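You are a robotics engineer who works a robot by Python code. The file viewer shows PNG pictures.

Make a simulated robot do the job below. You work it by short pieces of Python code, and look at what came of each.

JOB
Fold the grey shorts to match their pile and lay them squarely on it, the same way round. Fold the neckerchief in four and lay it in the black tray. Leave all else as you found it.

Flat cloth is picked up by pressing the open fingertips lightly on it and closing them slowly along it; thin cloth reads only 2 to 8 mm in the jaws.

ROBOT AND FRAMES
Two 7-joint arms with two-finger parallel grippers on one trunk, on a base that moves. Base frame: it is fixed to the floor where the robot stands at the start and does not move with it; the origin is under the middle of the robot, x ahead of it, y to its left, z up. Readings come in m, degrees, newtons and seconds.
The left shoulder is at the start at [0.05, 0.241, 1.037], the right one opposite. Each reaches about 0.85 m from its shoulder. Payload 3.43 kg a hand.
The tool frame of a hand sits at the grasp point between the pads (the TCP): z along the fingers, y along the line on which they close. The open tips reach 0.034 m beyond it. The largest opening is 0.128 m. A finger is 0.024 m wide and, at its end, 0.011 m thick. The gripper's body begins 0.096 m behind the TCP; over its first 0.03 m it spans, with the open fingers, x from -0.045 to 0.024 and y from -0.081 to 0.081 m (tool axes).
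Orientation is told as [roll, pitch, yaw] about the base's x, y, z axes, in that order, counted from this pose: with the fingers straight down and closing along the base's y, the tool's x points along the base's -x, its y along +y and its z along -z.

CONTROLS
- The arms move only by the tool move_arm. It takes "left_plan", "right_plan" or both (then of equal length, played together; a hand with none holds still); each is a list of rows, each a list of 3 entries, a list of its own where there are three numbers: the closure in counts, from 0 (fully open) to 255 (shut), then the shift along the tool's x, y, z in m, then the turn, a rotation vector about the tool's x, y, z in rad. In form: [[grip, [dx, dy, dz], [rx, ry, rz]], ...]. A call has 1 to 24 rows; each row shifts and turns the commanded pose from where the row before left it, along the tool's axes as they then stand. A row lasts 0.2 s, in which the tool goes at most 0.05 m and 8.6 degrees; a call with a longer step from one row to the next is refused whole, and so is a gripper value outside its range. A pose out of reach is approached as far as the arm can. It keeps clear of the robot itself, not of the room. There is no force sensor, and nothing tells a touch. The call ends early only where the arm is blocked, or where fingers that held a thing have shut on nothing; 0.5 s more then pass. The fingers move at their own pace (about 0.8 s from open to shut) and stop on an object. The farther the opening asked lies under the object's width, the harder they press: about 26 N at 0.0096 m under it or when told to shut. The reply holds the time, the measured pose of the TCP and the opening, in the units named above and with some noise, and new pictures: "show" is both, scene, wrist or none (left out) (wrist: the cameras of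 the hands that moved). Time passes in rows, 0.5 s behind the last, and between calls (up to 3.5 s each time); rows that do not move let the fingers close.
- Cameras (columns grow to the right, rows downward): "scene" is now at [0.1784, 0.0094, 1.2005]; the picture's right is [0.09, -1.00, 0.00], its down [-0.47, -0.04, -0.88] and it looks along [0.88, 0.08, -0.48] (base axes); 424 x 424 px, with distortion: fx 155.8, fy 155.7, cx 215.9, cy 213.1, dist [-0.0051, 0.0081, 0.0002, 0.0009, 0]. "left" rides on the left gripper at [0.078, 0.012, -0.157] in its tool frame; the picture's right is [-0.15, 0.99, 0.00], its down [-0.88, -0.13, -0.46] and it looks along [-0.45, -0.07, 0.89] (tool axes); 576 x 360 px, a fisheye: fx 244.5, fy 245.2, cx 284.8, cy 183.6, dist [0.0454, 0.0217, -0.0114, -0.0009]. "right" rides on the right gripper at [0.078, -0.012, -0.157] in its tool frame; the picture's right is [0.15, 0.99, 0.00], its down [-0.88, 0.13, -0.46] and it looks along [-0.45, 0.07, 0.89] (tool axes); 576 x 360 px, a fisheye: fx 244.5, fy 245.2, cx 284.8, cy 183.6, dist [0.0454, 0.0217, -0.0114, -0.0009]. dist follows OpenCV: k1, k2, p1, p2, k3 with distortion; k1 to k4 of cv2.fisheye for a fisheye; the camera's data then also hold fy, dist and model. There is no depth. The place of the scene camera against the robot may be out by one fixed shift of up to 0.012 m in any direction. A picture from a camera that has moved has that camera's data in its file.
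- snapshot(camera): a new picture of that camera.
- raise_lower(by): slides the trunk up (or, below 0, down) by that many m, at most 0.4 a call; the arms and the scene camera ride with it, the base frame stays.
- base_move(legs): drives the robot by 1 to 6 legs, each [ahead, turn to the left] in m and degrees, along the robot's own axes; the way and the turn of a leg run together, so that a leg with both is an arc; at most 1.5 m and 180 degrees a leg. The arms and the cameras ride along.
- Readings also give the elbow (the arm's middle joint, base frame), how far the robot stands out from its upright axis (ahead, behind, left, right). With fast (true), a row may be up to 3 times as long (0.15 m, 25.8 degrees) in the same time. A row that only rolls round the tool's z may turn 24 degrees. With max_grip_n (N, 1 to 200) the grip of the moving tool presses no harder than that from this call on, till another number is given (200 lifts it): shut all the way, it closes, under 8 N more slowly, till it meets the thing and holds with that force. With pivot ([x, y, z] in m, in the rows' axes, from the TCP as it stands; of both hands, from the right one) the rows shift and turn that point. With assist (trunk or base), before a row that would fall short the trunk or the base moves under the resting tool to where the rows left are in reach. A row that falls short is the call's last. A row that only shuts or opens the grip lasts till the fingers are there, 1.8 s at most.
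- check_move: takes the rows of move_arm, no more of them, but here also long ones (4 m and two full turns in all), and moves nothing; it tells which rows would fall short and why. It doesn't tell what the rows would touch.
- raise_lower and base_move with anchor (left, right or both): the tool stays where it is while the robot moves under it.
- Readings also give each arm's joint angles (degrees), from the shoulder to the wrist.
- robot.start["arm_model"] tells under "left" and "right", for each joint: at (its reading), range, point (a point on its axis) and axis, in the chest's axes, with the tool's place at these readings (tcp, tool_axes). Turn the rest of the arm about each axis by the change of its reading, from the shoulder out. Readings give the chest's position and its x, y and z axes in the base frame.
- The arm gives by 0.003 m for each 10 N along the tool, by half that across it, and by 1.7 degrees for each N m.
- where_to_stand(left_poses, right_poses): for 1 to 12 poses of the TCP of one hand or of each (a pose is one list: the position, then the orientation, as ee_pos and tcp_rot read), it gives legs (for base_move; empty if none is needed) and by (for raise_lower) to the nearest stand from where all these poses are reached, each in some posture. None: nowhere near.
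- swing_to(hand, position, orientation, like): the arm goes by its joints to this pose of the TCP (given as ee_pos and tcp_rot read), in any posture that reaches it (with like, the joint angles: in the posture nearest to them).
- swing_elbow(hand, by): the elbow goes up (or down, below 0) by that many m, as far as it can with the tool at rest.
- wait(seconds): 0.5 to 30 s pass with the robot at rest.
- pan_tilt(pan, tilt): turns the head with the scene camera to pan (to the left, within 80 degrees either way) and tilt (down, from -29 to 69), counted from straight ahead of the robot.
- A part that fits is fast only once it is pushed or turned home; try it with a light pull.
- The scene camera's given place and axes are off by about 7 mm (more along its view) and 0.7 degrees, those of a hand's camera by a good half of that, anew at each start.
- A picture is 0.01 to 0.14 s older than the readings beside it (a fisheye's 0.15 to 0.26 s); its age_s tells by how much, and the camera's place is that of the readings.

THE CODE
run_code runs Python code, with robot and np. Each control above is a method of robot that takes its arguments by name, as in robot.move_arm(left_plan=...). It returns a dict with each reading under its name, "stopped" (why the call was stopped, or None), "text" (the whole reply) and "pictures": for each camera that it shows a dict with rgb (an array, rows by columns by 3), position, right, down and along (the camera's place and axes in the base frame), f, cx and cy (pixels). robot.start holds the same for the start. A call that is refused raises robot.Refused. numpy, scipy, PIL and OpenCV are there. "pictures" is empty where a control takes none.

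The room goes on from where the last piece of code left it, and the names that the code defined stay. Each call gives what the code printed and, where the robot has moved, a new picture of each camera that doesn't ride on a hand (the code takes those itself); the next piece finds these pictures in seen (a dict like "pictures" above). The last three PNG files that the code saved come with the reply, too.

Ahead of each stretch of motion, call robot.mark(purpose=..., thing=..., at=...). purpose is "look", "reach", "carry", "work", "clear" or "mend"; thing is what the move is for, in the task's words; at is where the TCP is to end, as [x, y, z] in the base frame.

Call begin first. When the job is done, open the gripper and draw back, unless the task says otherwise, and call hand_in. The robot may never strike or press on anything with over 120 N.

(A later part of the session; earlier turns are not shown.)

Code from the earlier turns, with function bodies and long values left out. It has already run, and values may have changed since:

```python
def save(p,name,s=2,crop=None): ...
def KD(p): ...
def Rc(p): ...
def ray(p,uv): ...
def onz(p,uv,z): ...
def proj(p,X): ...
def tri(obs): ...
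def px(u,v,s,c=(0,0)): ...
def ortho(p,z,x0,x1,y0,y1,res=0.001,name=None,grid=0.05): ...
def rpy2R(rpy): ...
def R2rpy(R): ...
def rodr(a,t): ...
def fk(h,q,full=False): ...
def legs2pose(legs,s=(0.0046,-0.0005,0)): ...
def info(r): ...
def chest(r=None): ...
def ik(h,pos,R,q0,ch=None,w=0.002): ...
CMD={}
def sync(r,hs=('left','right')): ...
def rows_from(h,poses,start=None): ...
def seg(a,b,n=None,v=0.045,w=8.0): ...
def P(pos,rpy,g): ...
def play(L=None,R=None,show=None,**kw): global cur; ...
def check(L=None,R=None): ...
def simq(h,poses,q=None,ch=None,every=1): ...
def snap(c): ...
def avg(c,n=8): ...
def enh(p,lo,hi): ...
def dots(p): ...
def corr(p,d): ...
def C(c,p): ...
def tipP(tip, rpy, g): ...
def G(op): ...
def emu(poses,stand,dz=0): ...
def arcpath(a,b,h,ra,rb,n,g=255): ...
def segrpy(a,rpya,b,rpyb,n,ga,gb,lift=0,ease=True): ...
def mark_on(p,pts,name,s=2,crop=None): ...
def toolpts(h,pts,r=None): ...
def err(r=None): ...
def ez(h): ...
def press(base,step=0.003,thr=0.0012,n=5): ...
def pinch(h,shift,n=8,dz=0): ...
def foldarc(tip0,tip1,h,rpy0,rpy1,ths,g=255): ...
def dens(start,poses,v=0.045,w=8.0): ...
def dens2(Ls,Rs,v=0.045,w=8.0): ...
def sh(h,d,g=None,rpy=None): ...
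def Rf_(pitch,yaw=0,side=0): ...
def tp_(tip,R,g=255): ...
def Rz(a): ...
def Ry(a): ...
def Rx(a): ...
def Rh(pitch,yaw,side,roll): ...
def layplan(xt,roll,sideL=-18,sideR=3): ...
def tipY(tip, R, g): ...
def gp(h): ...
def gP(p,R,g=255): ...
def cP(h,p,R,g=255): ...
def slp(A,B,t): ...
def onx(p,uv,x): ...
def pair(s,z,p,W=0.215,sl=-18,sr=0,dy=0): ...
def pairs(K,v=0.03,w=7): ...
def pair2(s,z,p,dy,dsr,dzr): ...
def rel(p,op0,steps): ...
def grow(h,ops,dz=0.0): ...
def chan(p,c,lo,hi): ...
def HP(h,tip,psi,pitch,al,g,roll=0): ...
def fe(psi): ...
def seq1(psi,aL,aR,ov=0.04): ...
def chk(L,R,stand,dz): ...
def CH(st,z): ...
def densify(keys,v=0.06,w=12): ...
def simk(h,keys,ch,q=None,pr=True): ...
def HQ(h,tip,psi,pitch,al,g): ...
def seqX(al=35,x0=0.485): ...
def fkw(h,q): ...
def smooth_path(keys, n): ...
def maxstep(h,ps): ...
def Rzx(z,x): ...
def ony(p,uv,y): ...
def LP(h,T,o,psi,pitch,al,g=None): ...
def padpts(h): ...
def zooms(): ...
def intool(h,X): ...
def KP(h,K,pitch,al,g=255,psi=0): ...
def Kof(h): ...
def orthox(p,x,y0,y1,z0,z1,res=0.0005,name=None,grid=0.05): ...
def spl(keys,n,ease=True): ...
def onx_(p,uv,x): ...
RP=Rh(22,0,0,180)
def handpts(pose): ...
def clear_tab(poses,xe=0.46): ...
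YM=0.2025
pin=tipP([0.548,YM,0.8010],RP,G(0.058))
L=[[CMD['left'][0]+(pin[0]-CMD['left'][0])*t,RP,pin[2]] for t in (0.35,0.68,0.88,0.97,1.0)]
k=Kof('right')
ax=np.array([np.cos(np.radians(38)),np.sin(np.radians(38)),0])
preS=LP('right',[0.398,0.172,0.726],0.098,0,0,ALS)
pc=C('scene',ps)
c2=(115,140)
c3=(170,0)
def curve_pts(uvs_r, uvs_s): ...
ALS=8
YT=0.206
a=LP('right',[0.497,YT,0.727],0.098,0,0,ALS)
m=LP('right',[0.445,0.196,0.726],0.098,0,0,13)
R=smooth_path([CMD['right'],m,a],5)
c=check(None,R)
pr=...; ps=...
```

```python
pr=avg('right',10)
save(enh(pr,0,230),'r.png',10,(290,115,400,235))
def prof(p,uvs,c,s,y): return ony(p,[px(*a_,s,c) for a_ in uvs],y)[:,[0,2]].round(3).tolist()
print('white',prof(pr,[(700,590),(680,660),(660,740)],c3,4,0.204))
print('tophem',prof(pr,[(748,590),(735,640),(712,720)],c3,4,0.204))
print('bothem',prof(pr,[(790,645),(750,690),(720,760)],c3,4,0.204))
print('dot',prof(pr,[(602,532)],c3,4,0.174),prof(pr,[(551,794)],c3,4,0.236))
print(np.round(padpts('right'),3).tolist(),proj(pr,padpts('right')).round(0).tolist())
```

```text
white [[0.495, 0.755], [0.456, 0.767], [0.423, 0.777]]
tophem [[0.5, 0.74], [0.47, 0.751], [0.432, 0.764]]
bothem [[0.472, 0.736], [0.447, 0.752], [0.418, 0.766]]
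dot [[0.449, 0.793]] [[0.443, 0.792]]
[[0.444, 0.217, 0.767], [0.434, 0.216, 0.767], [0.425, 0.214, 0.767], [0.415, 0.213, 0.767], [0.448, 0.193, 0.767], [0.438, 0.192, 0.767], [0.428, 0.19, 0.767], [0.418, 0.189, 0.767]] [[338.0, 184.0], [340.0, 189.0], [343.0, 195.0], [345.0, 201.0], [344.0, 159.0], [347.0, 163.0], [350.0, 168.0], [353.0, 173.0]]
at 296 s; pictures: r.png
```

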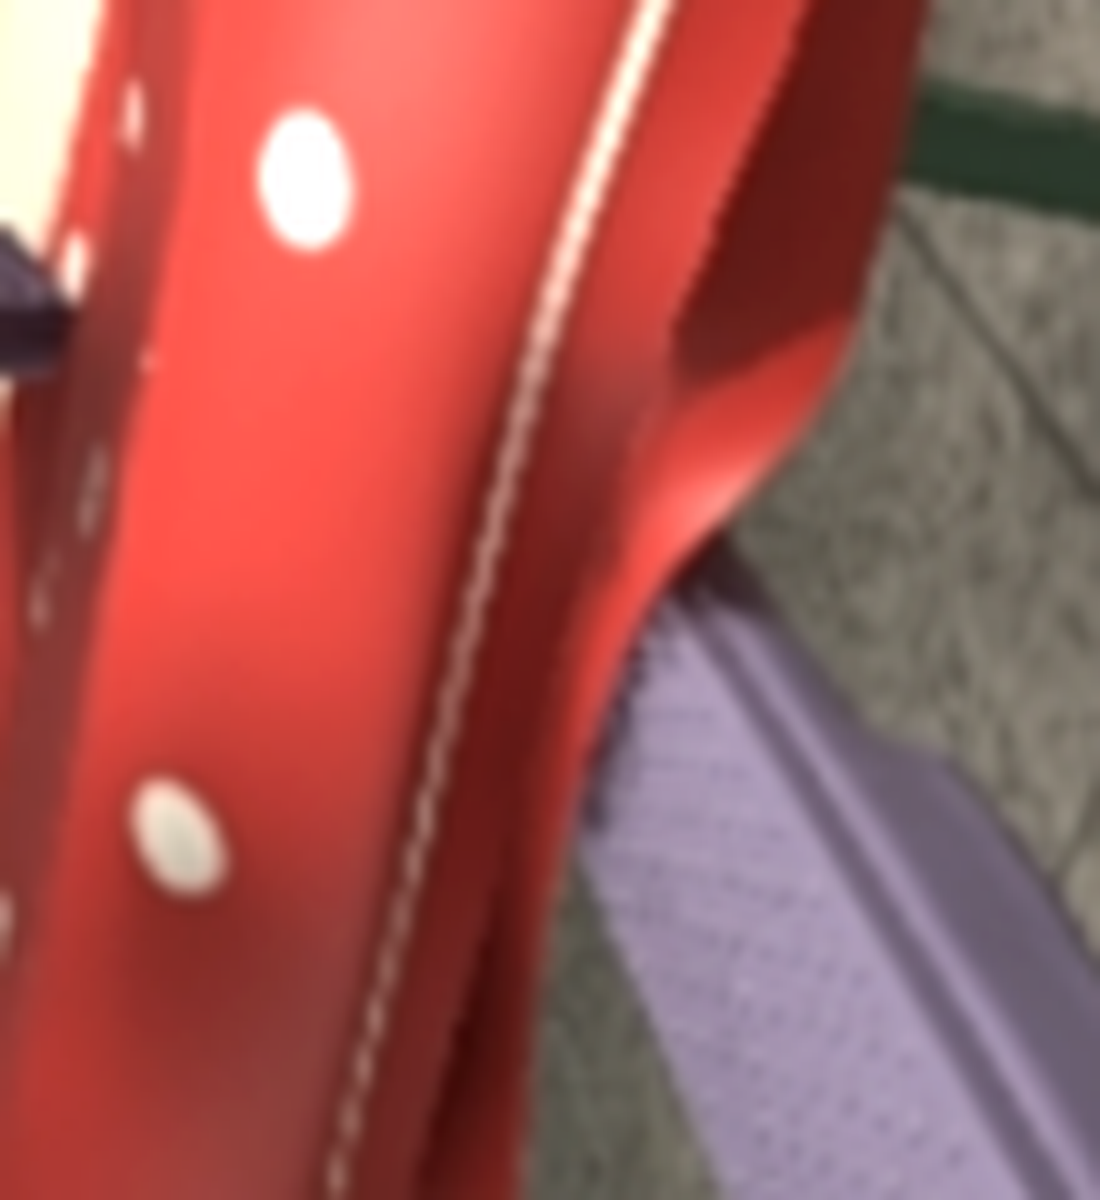

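```python
R=[LP('right',[x,YT,z],o,0,pt,ALS) for x,z,o,pt in [(0.449,0.774,0.092,-2),(0.451,0.783,0.083,-4),(0.452,0.792,0.074,-6),(0.452,0.801,0.066,-8),(0.452,0.808,0.06,-8)]]
print(clear_tab(R));c=check(None,R)
if 'every row' in c['text']:
    robot.mark(purpose='reach',thing='neckerchief',at=[float(v) for v in R[-1][0]])
    r=play(None,R); err()
    ps=avg('scene',8); pr=avg('right',6); pl=avg('left',2)
    save(ps,'s.png',7,(115,140,285,245)); save(enh(pr,0,230),'r.png',6,(220,70,400,250)); save(pl,'l.png',2)
```

```text
[0.009, 0.007, 0.005, 0.005, 0.005]
every row is in reach
stopped None | time 296.9 | left_ee_pos [0.5464, 0.2024, 0.8377] | left_tcp_rot [-0.1, 21.9, 179.9] | left_opening 0.0581 | left_joint angles [88.5, 11.0, -83.5, 67.1, -112.3, 83.3, 57.5] | right_ee_pos [0.414, 0.2001, 0.8334] | right_tcp_rot [-97.7, 1.2, 97.9] | right_opening 0.0608 | right_joint angles [11.5, 5.2, -58.2, 105.2, -73.5, -51.1, -16.2] | robot x, y, heading [-0.0826, 0.1716, -1.7] | chest position [-0.0852, 0.1727, 1.0369] | 
    left meas-cmd mm [ 0.  -0.1  0.7] rot [ 0.1  0.1 -0.1] open 0.0581
    right meas-cmd mm [-0.5 -1.2  0.4] rot [-0.1  0.2 -0. ] open 0.0608
at 298 s; pictures: scene, s.png, r.png, l.png
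```

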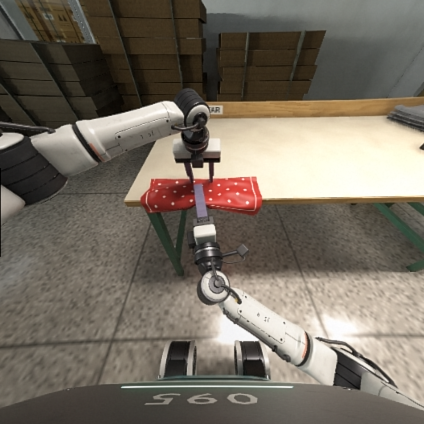

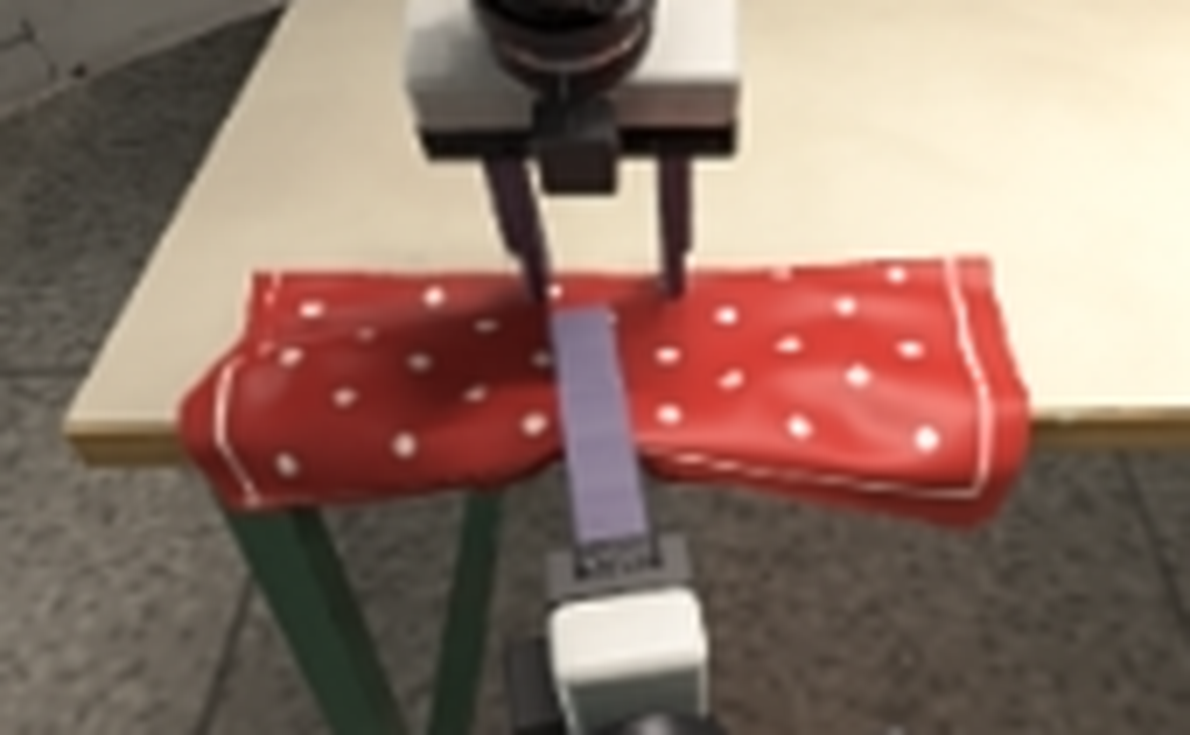

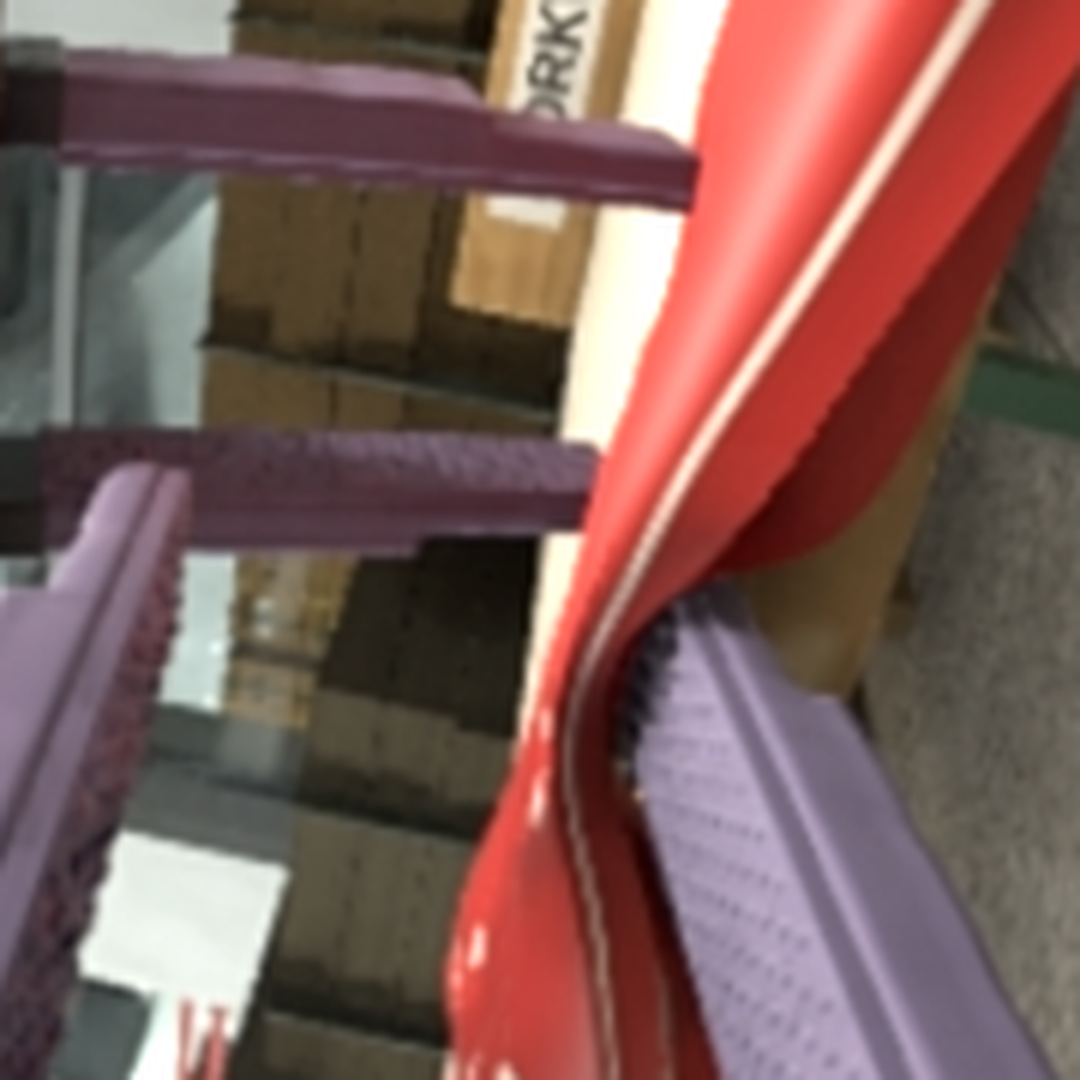

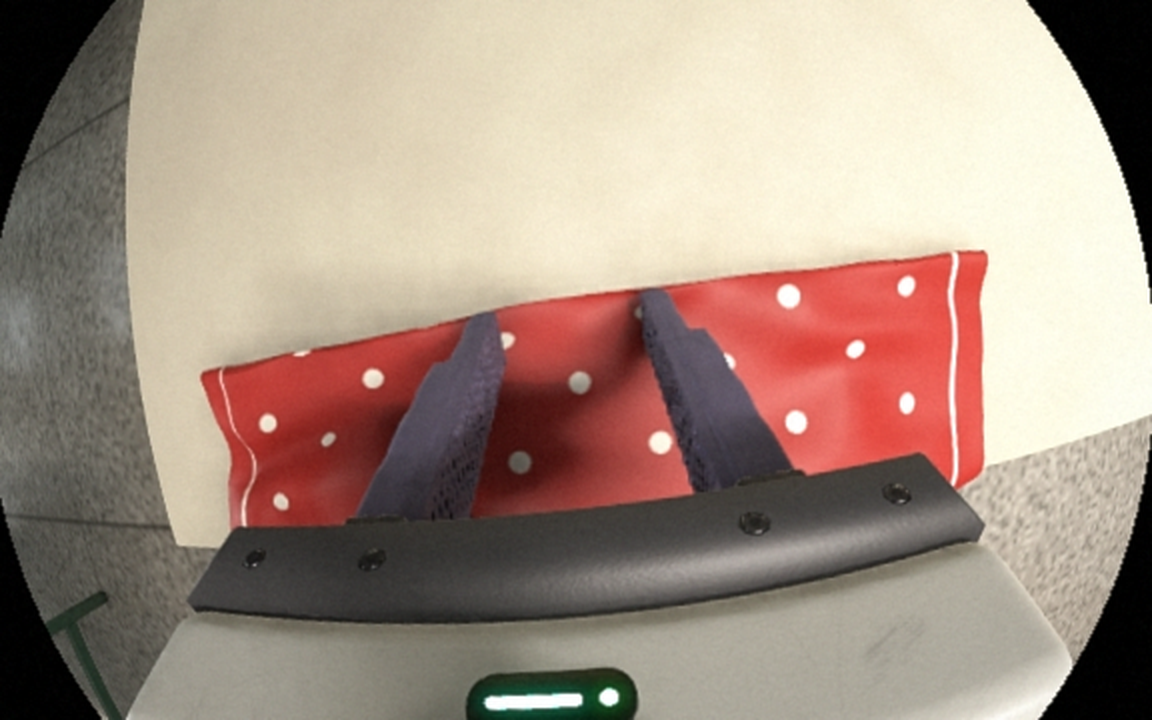

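```python
R=[LP('right',[x,YT,z],o,0,pt,ALS) for x,z,o,pt in [(0.452,0.816,0.052,-8),(0.457,0.821,0.045,-8),(0.464,0.822,0.04,-8),(0.470,0.821,0.036,-8)]]
print(clear_tab(R));c=check(None,R)
if 'every row' in c['text']:
    robot.mark(purpose='reach',thing='neckerchief',at=[float(v) for v in R[-1][0]])
    r=play(None,R); err()
    ps=avg('scene',8); pr=avg('right',6)
    save(ps,'s.png',10,(145,160,255,235)); save(enh(pr,0,200),'r.png',8,(250,100,390,240))
```

```text
[0.005, 0.01, 0.011, 0.01]
every row is in reach
stopped None | time 299.3 | left_ee_pos [0.5464, 0.2024, 0.8377] | left_tcp_rot [-0.1, 21.9, 179.9] | left_opening 0.0581 | left_joint angles [88.5, 11.0, -83.5, 67.1, -112.3, 83.3, 57.5] | right_ee_pos [0.4339, 0.2001, 0.8343] | right_tcp_rot [-97.8, 1.1, 97.8] | right_opening 0.0357 | right_joint angles [13.8, 4.3, -56.6, 102.4, -72.2, -49.6, -15.6] | robot x, y, heading [-0.0826, 0.1716, -1.7] | chest position [-0.0851, 0.1727, 1.0369] | 
    left meas-cmd mm [ 0.  -0.1  0.7] rot [ 0.1  0.1 -0.1] open 0.0581
    right meas-cmd mm [-0.3 -1.2  0.2] rot [-0.   0.1 -0.1] open 0.0357
at 300 s; pictures: scene, s.png, r.png
```

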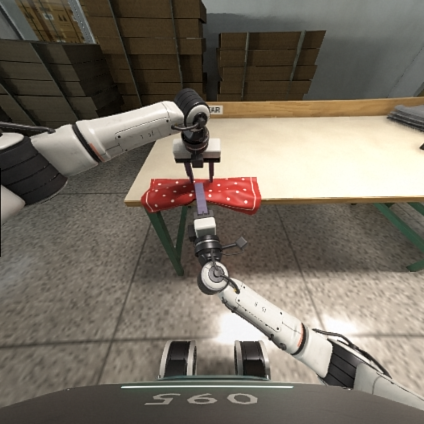

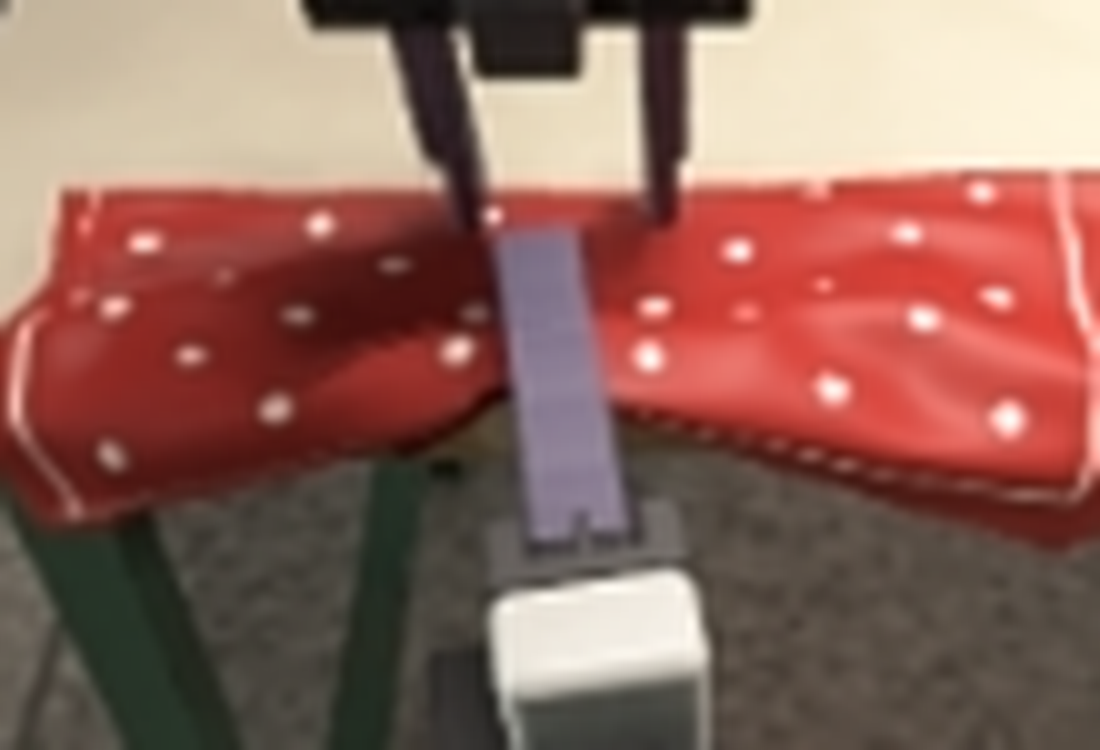

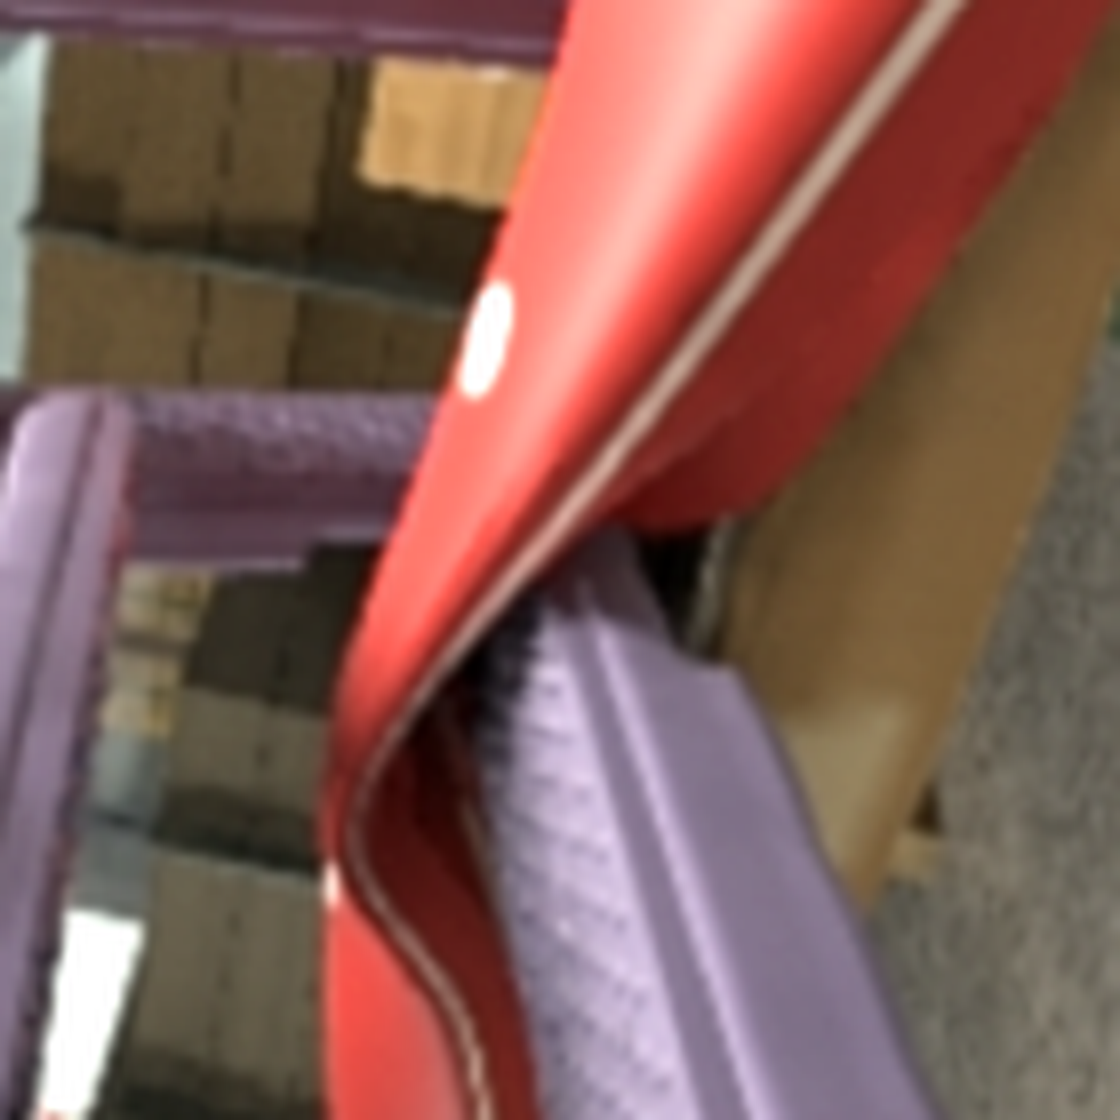

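```python
R=[LP('right',[x,YT-0.14*(0.47-x),z],o,0,pt,ALS) for x,z,o,pt in [(0.462,0.821,0.036,-6),(0.450,0.820,0.036,-3),(0.440,0.818,0.036,0),(0.432,0.816,0.036,0)]]
c=check(None,R)
if 'every row' in c['text']:
    robot.mark(purpose='reach',thing='neckerchief',at=[float(v) for v in R[-1][0]])
    r=play(None,R); err()
    ps=avg('scene',8); pr=avg('right',6)
    save(ps,'s.png',10,(145,160,255,235)); mark_on(enh(pr,0,200),padpts('right'),'r.png',8,(250,100,390,240))
```

```text
every row is in reach
stopped None | time 301.0 | left_ee_pos [0.5464, 0.2024, 0.8377] | left_tcp_rot [-0.1, 21.9, 179.9] | left_opening 0.0581 | left_joint angles [88.5, 11.0, -83.5, 67.1, -112.2, 83.3, 57.5] | right_ee_pos [0.3976, 0.1945, 0.8341] | right_tcp_rot [-90.2, -0.1, 98.0] | right_opening 0.0357 | right_joint angles [8.9, 4.7, -57.0, 112.9, -61.6, -55.0, -28.9] | robot x, y, heading [-0.0826, 0.1716, -1.7] | chest position [-0.0852, 0.1727, 1.0369] | 
    left meas-cmd mm [ 0.  -0.1  0.7] rot [ 0.1  0.1 -0.1] open 0.0581
    right meas-cmd mm [-0.7 -1.4  0.1] rot [ 0.1 -0.2 -0. ] open 0.0357
at 302 s; pictures: scene, s.png, r.png
```

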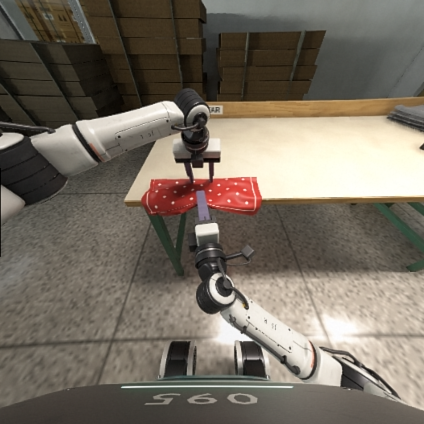

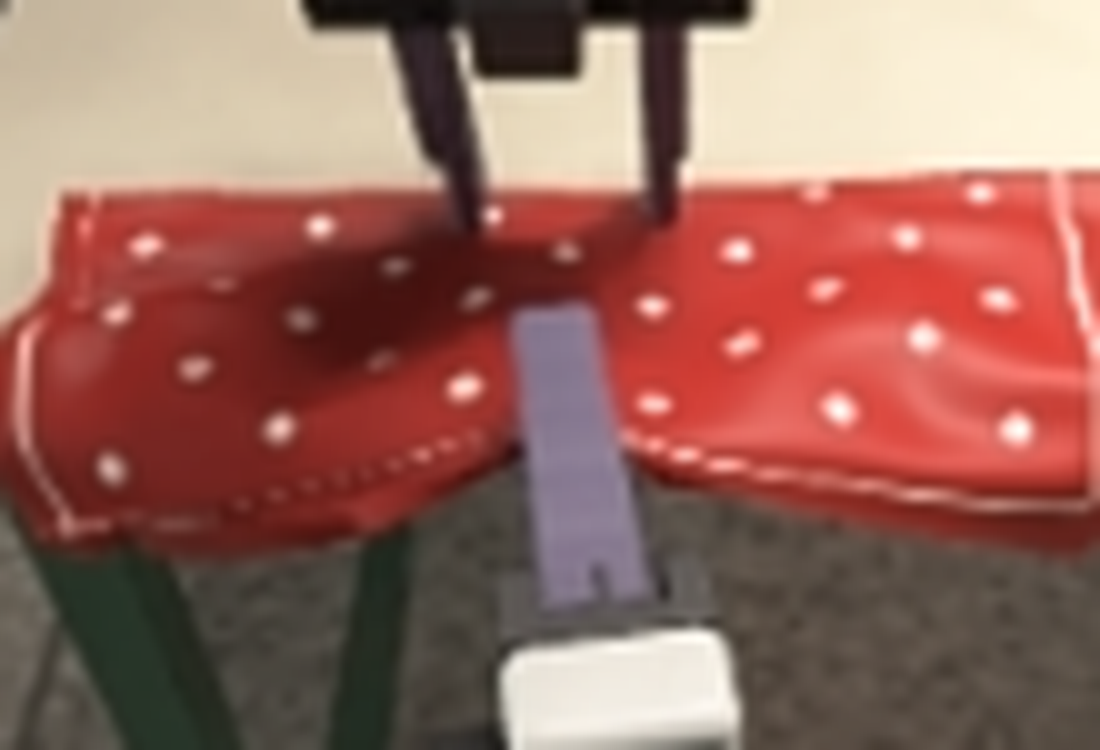

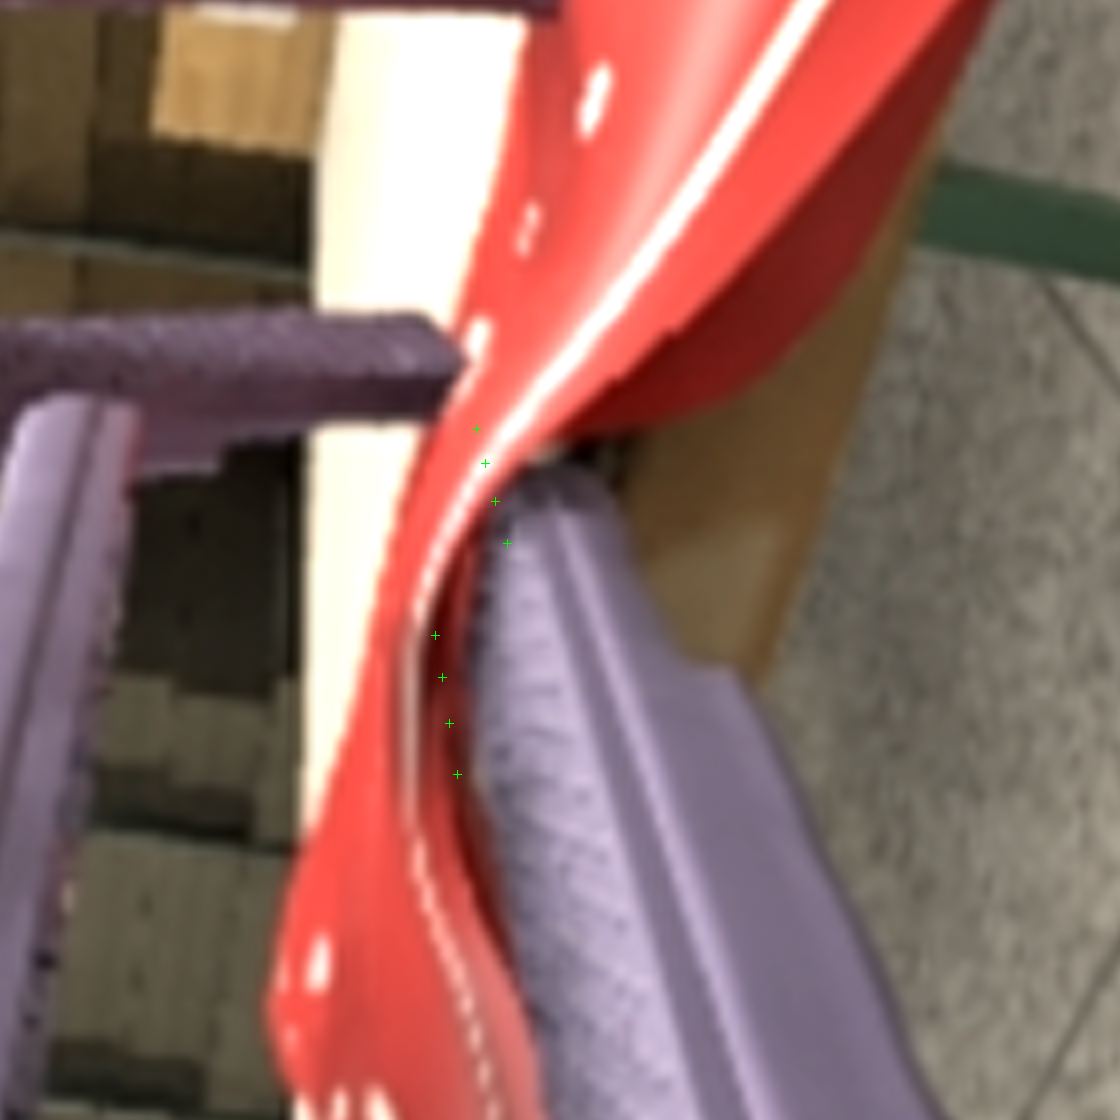

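```python
R=[LP('right',[x,YT-0.14*(0.46-x),z],o,0,pt,ALS) for x,z,o,pt in [(0.434,0.808,0.04,-3),(0.436,0.799,0.045,-6),(0.443,0.794,0.048,-8),(0.450,0.793,0.048,-8),(0.4535,0.794,0.048,-8)]]
print(clear_tab(R));c=check(None,R)
if 'every row' in c['text']:
    robot.mark(purpose='reach',thing='neckerchief',at=[float(v) for v in R[-1][0]])
    r=play(None,R); err()
    ps=avg('scene',8); pr=avg('right',6)
    save(ps,'s.png',10,(145,160,255,235)); mark_on(enh(pr,0,200),padpts('right'),'r.png',8,(250,100,390,240))
```

```text
[0.024, 0.021, 0.014, 0.007, 0.003]
every row is in reach
stopped None | time 303.1 | left_ee_pos [0.5464, 0.2024, 0.8377] | left_tcp_rot [-0.1, 21.9, 179.9] | left_opening 0.0581 | left_joint angles [88.5, 11.0, -83.5, 67.1, -112.3, 83.3, 57.5] | right_ee_pos [0.4162, 0.1995, 0.8133] | right_tcp_rot [-98.1, 1.2, 97.8] | right_opening 0.0479 | right_joint angles [10.7, 5.4, -58.0, 101.6, -77.8, -49.9, -10.9] | robot x, y, heading [-0.0826, 0.1716, -1.7] | chest position [-0.0852, 0.1727, 1.0369] | 
    left meas-cmd mm [ 0.  -0.1  0.7] rot [ 0.1  0.1 -0.1] open 0.0581
    right meas-cmd mm [-0.6 -0.9  0.2] rot [-0.1 -0.2 -0.1] open 0.0479
at 303 s; pictures: scene, s.png, r.png
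```

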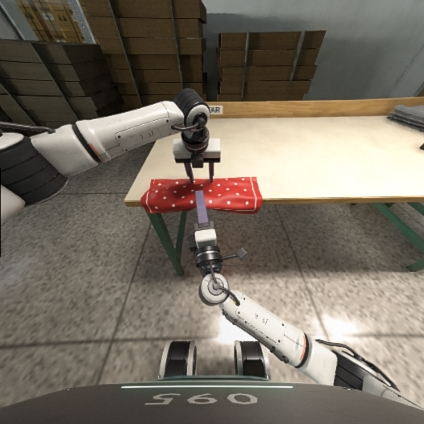

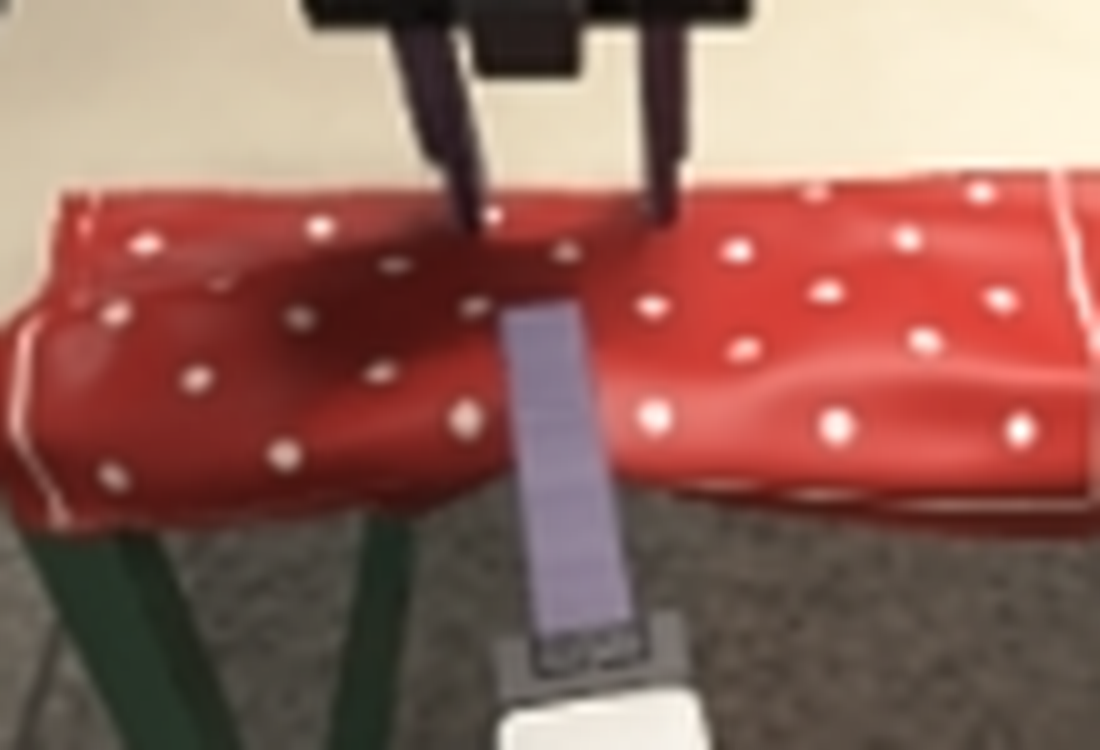

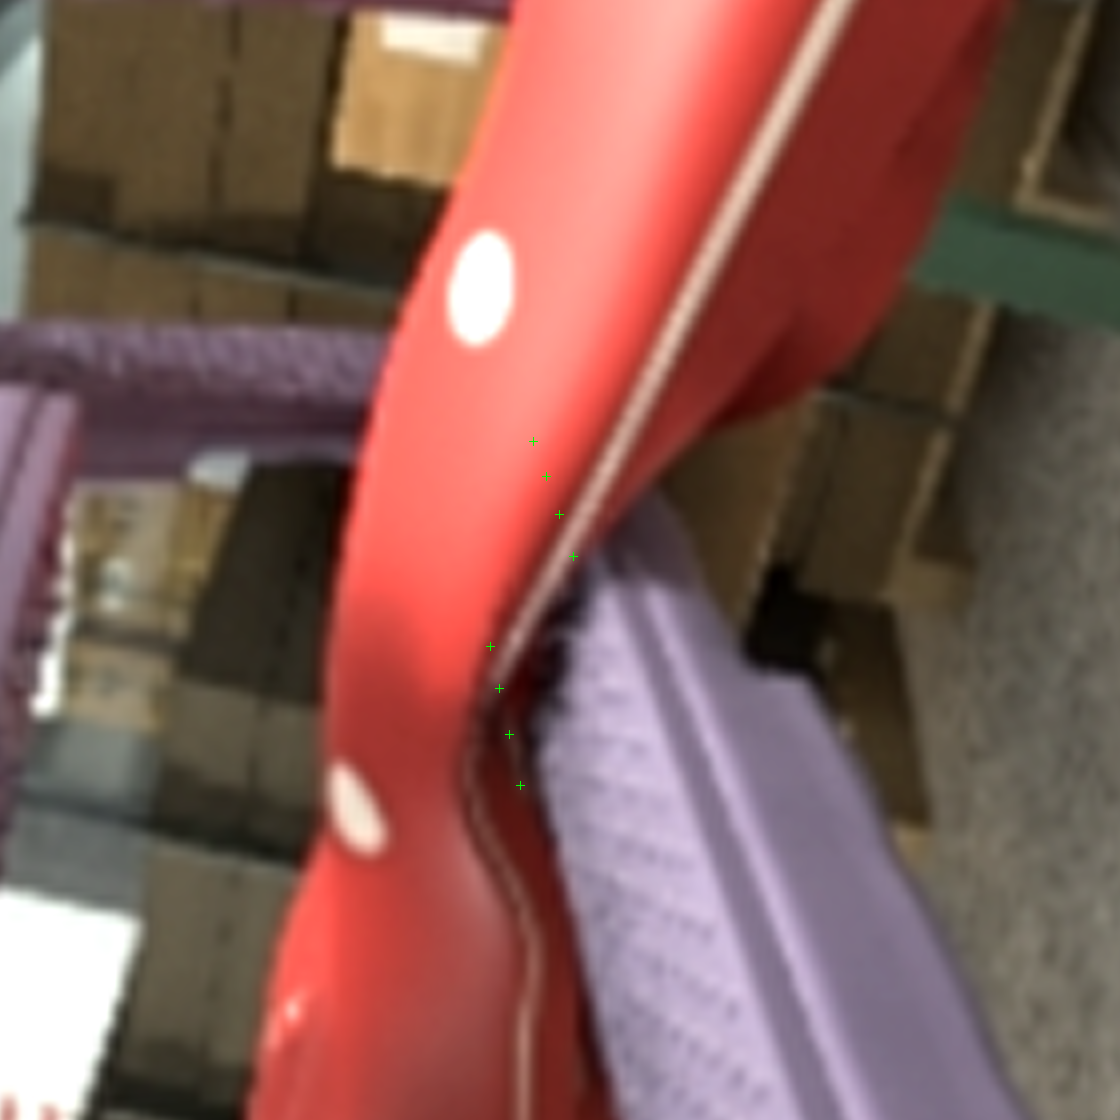

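```python
R=[LP('right',[0.4535-0.004*t,YT-0.001,0.794+0.010*t],0.048*(1-t),0,-8+8*t,ALS) for t in np.arange(1,7)/6];R+=[R[-1]]
print(clear_tab(R))
robot.mark(purpose='reach',thing='neckerchief',at=[float(v) for v in R[-1][0]])
r=play(None,R); err()
ps=avg('scene',8); pr=avg('right',6)
save(ps,'s.png',10,(145,160,255,235)); save(enh(pr,0,200),'r.png',5,(200,40,420,250))
```

```text
[0.004, 0.005, 0.006, 0.007, 0.008, 0.009, 0.009]
stopped None | time 305.3 | left_ee_pos [0.5464, 0.2024, 0.8377] | left_tcp_rot [-0.1, 21.9, 179.9] | left_opening 0.0581 | left_joint angles [88.5, 11.0, -83.5, 67.1, -112.3, 83.3, 57.5] | right_ee_pos [0.4156, 0.1989, 0.8041] | right_tcp_rot [-90.2, -0.1, 97.9] | right_opening 0.0023 | right_joint angles [9.4, 4.1, -56.0, 105.7, -65.2, -51.3, -22.2] | robot x, y, heading [-0.0826, 0.1716, -1.7] | chest position [-0.0852, 0.1727, 1.0369] | 
    left meas-cmd mm [ 0.  -0.1  0.7] rot [ 0.1  0.1 -0.1] open 0.0581
    right meas-cmd mm [-0.2 -1.4  0.1] rot [ 0.1 -0.2 -0.1] open 0.0023
at 306 s; pictures: scene, s.png, r.png
```

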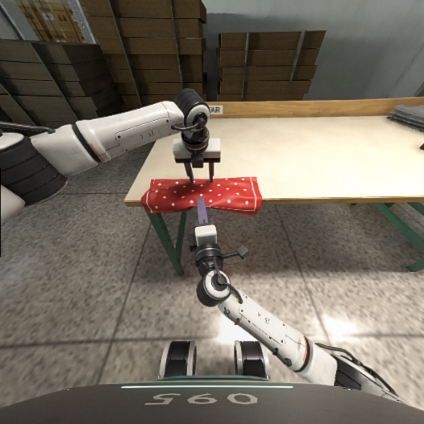

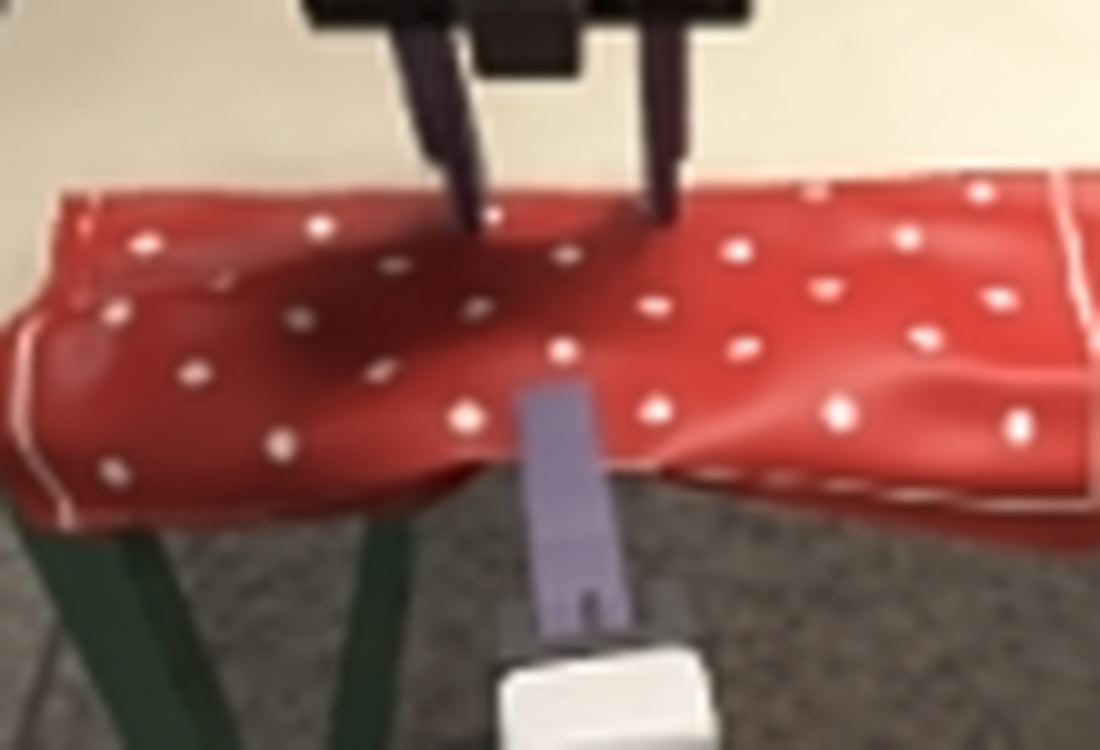

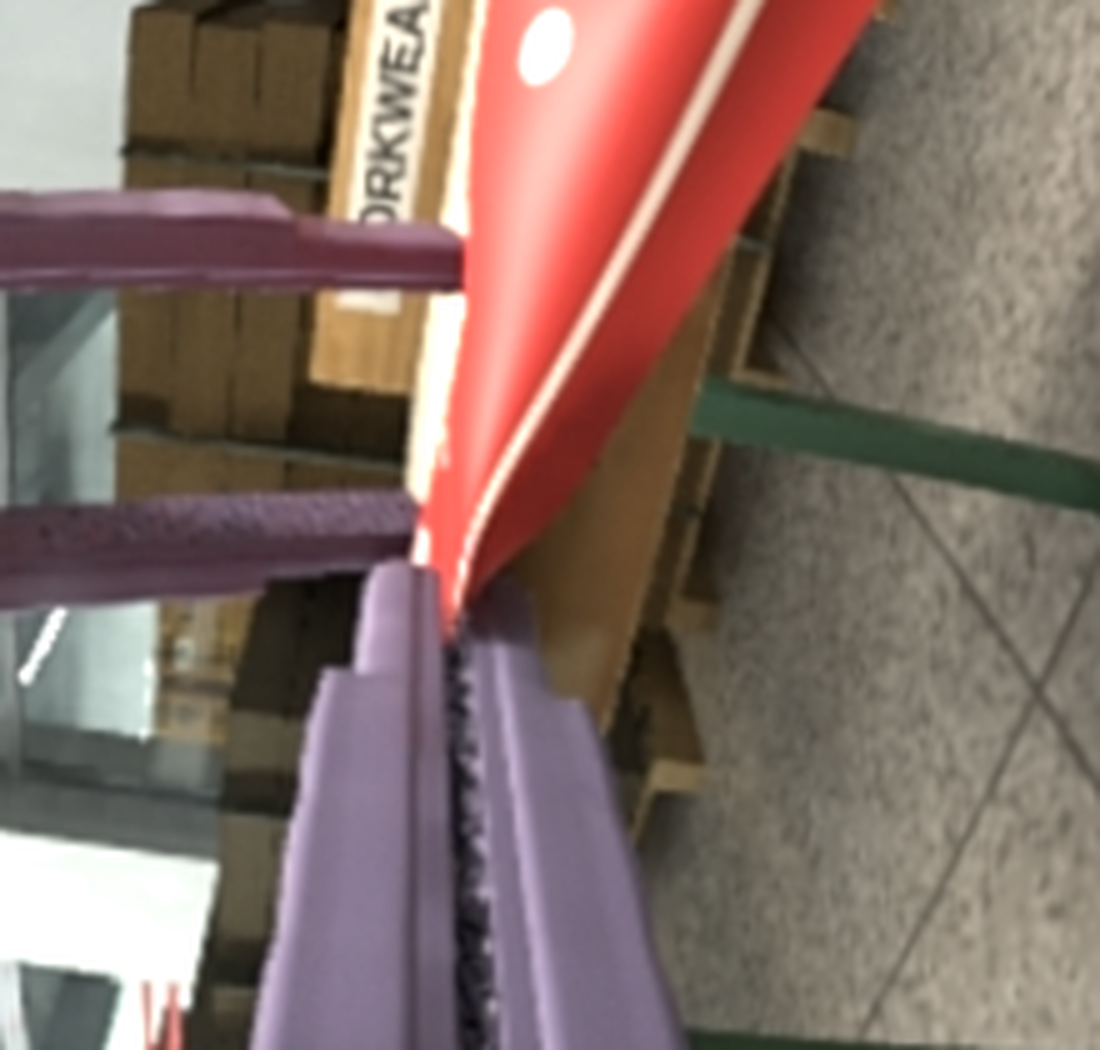

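```python
p0,R0,_=CMD['right']
Rr=[[p0+np.array([-0.002*t,0.001*t,0.032*t]),R0,255] for t in (0.2,0.5,0.8,1.0)]
pl0=CMD['left'][0]
L=[[pl0+[0,0,-0.0013*t],RP,G(0.058)] for t in (0.3,0.6,1.0,1.0)]
L+=[[pl0+[0,0,-0.0013+0.00005*(-1)**i],RP,G(0.058*(1-t))] for i,t in enumerate(np.arange(1,10)/9)];L+=[L[-1]]
robot.mark(purpose='reach',thing='neckerchief',at=[float(v) for v in L[-1][0]])
r=play(L,Rr); err()
ps=avg('scene',8); pr=avg('right',3); pl=avg('left',3)
save(ps,'s.png',7,(115,140,285,245)); save(enh(pr,0,200),'r.png',4,(150,0,450,260)); save(pl,'l.png',2)
```

```text
stopped None | time 320.9 | left_ee_pos [0.5456, 0.2017, 0.8376] | left_tcp_rot [0.2, 21.9, 180.0] | left_opening 0.0023 | left_joint angles [88.4, 11.1, -83.4, 67.2, -112.2, 83.2, 57.7] | right_ee_pos [0.4129, 0.1997, 0.8363] | right_tcp_rot [-90.1, -0.1, 98.0] | right_opening 0.0023 | right_joint angles [10.5, 2.8, -55.6, 110.3, -60.4, -53.8, -29.5] | robot x, y, heading [-0.0826, 0.1716, -1.7] | chest position [-0.0854, 0.1727, 1.0369] | 
    left meas-cmd mm [-0.8 -0.8  1.8] rot [32.4 75.3 93.9] open 0.0023
    right meas-cmd mm [-0.9 -1.6  0.3] rot [-65.3 -75.3  75. ] open 0.0023
at 323 s; pictures: scene, s.png, r.png, l.png
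```

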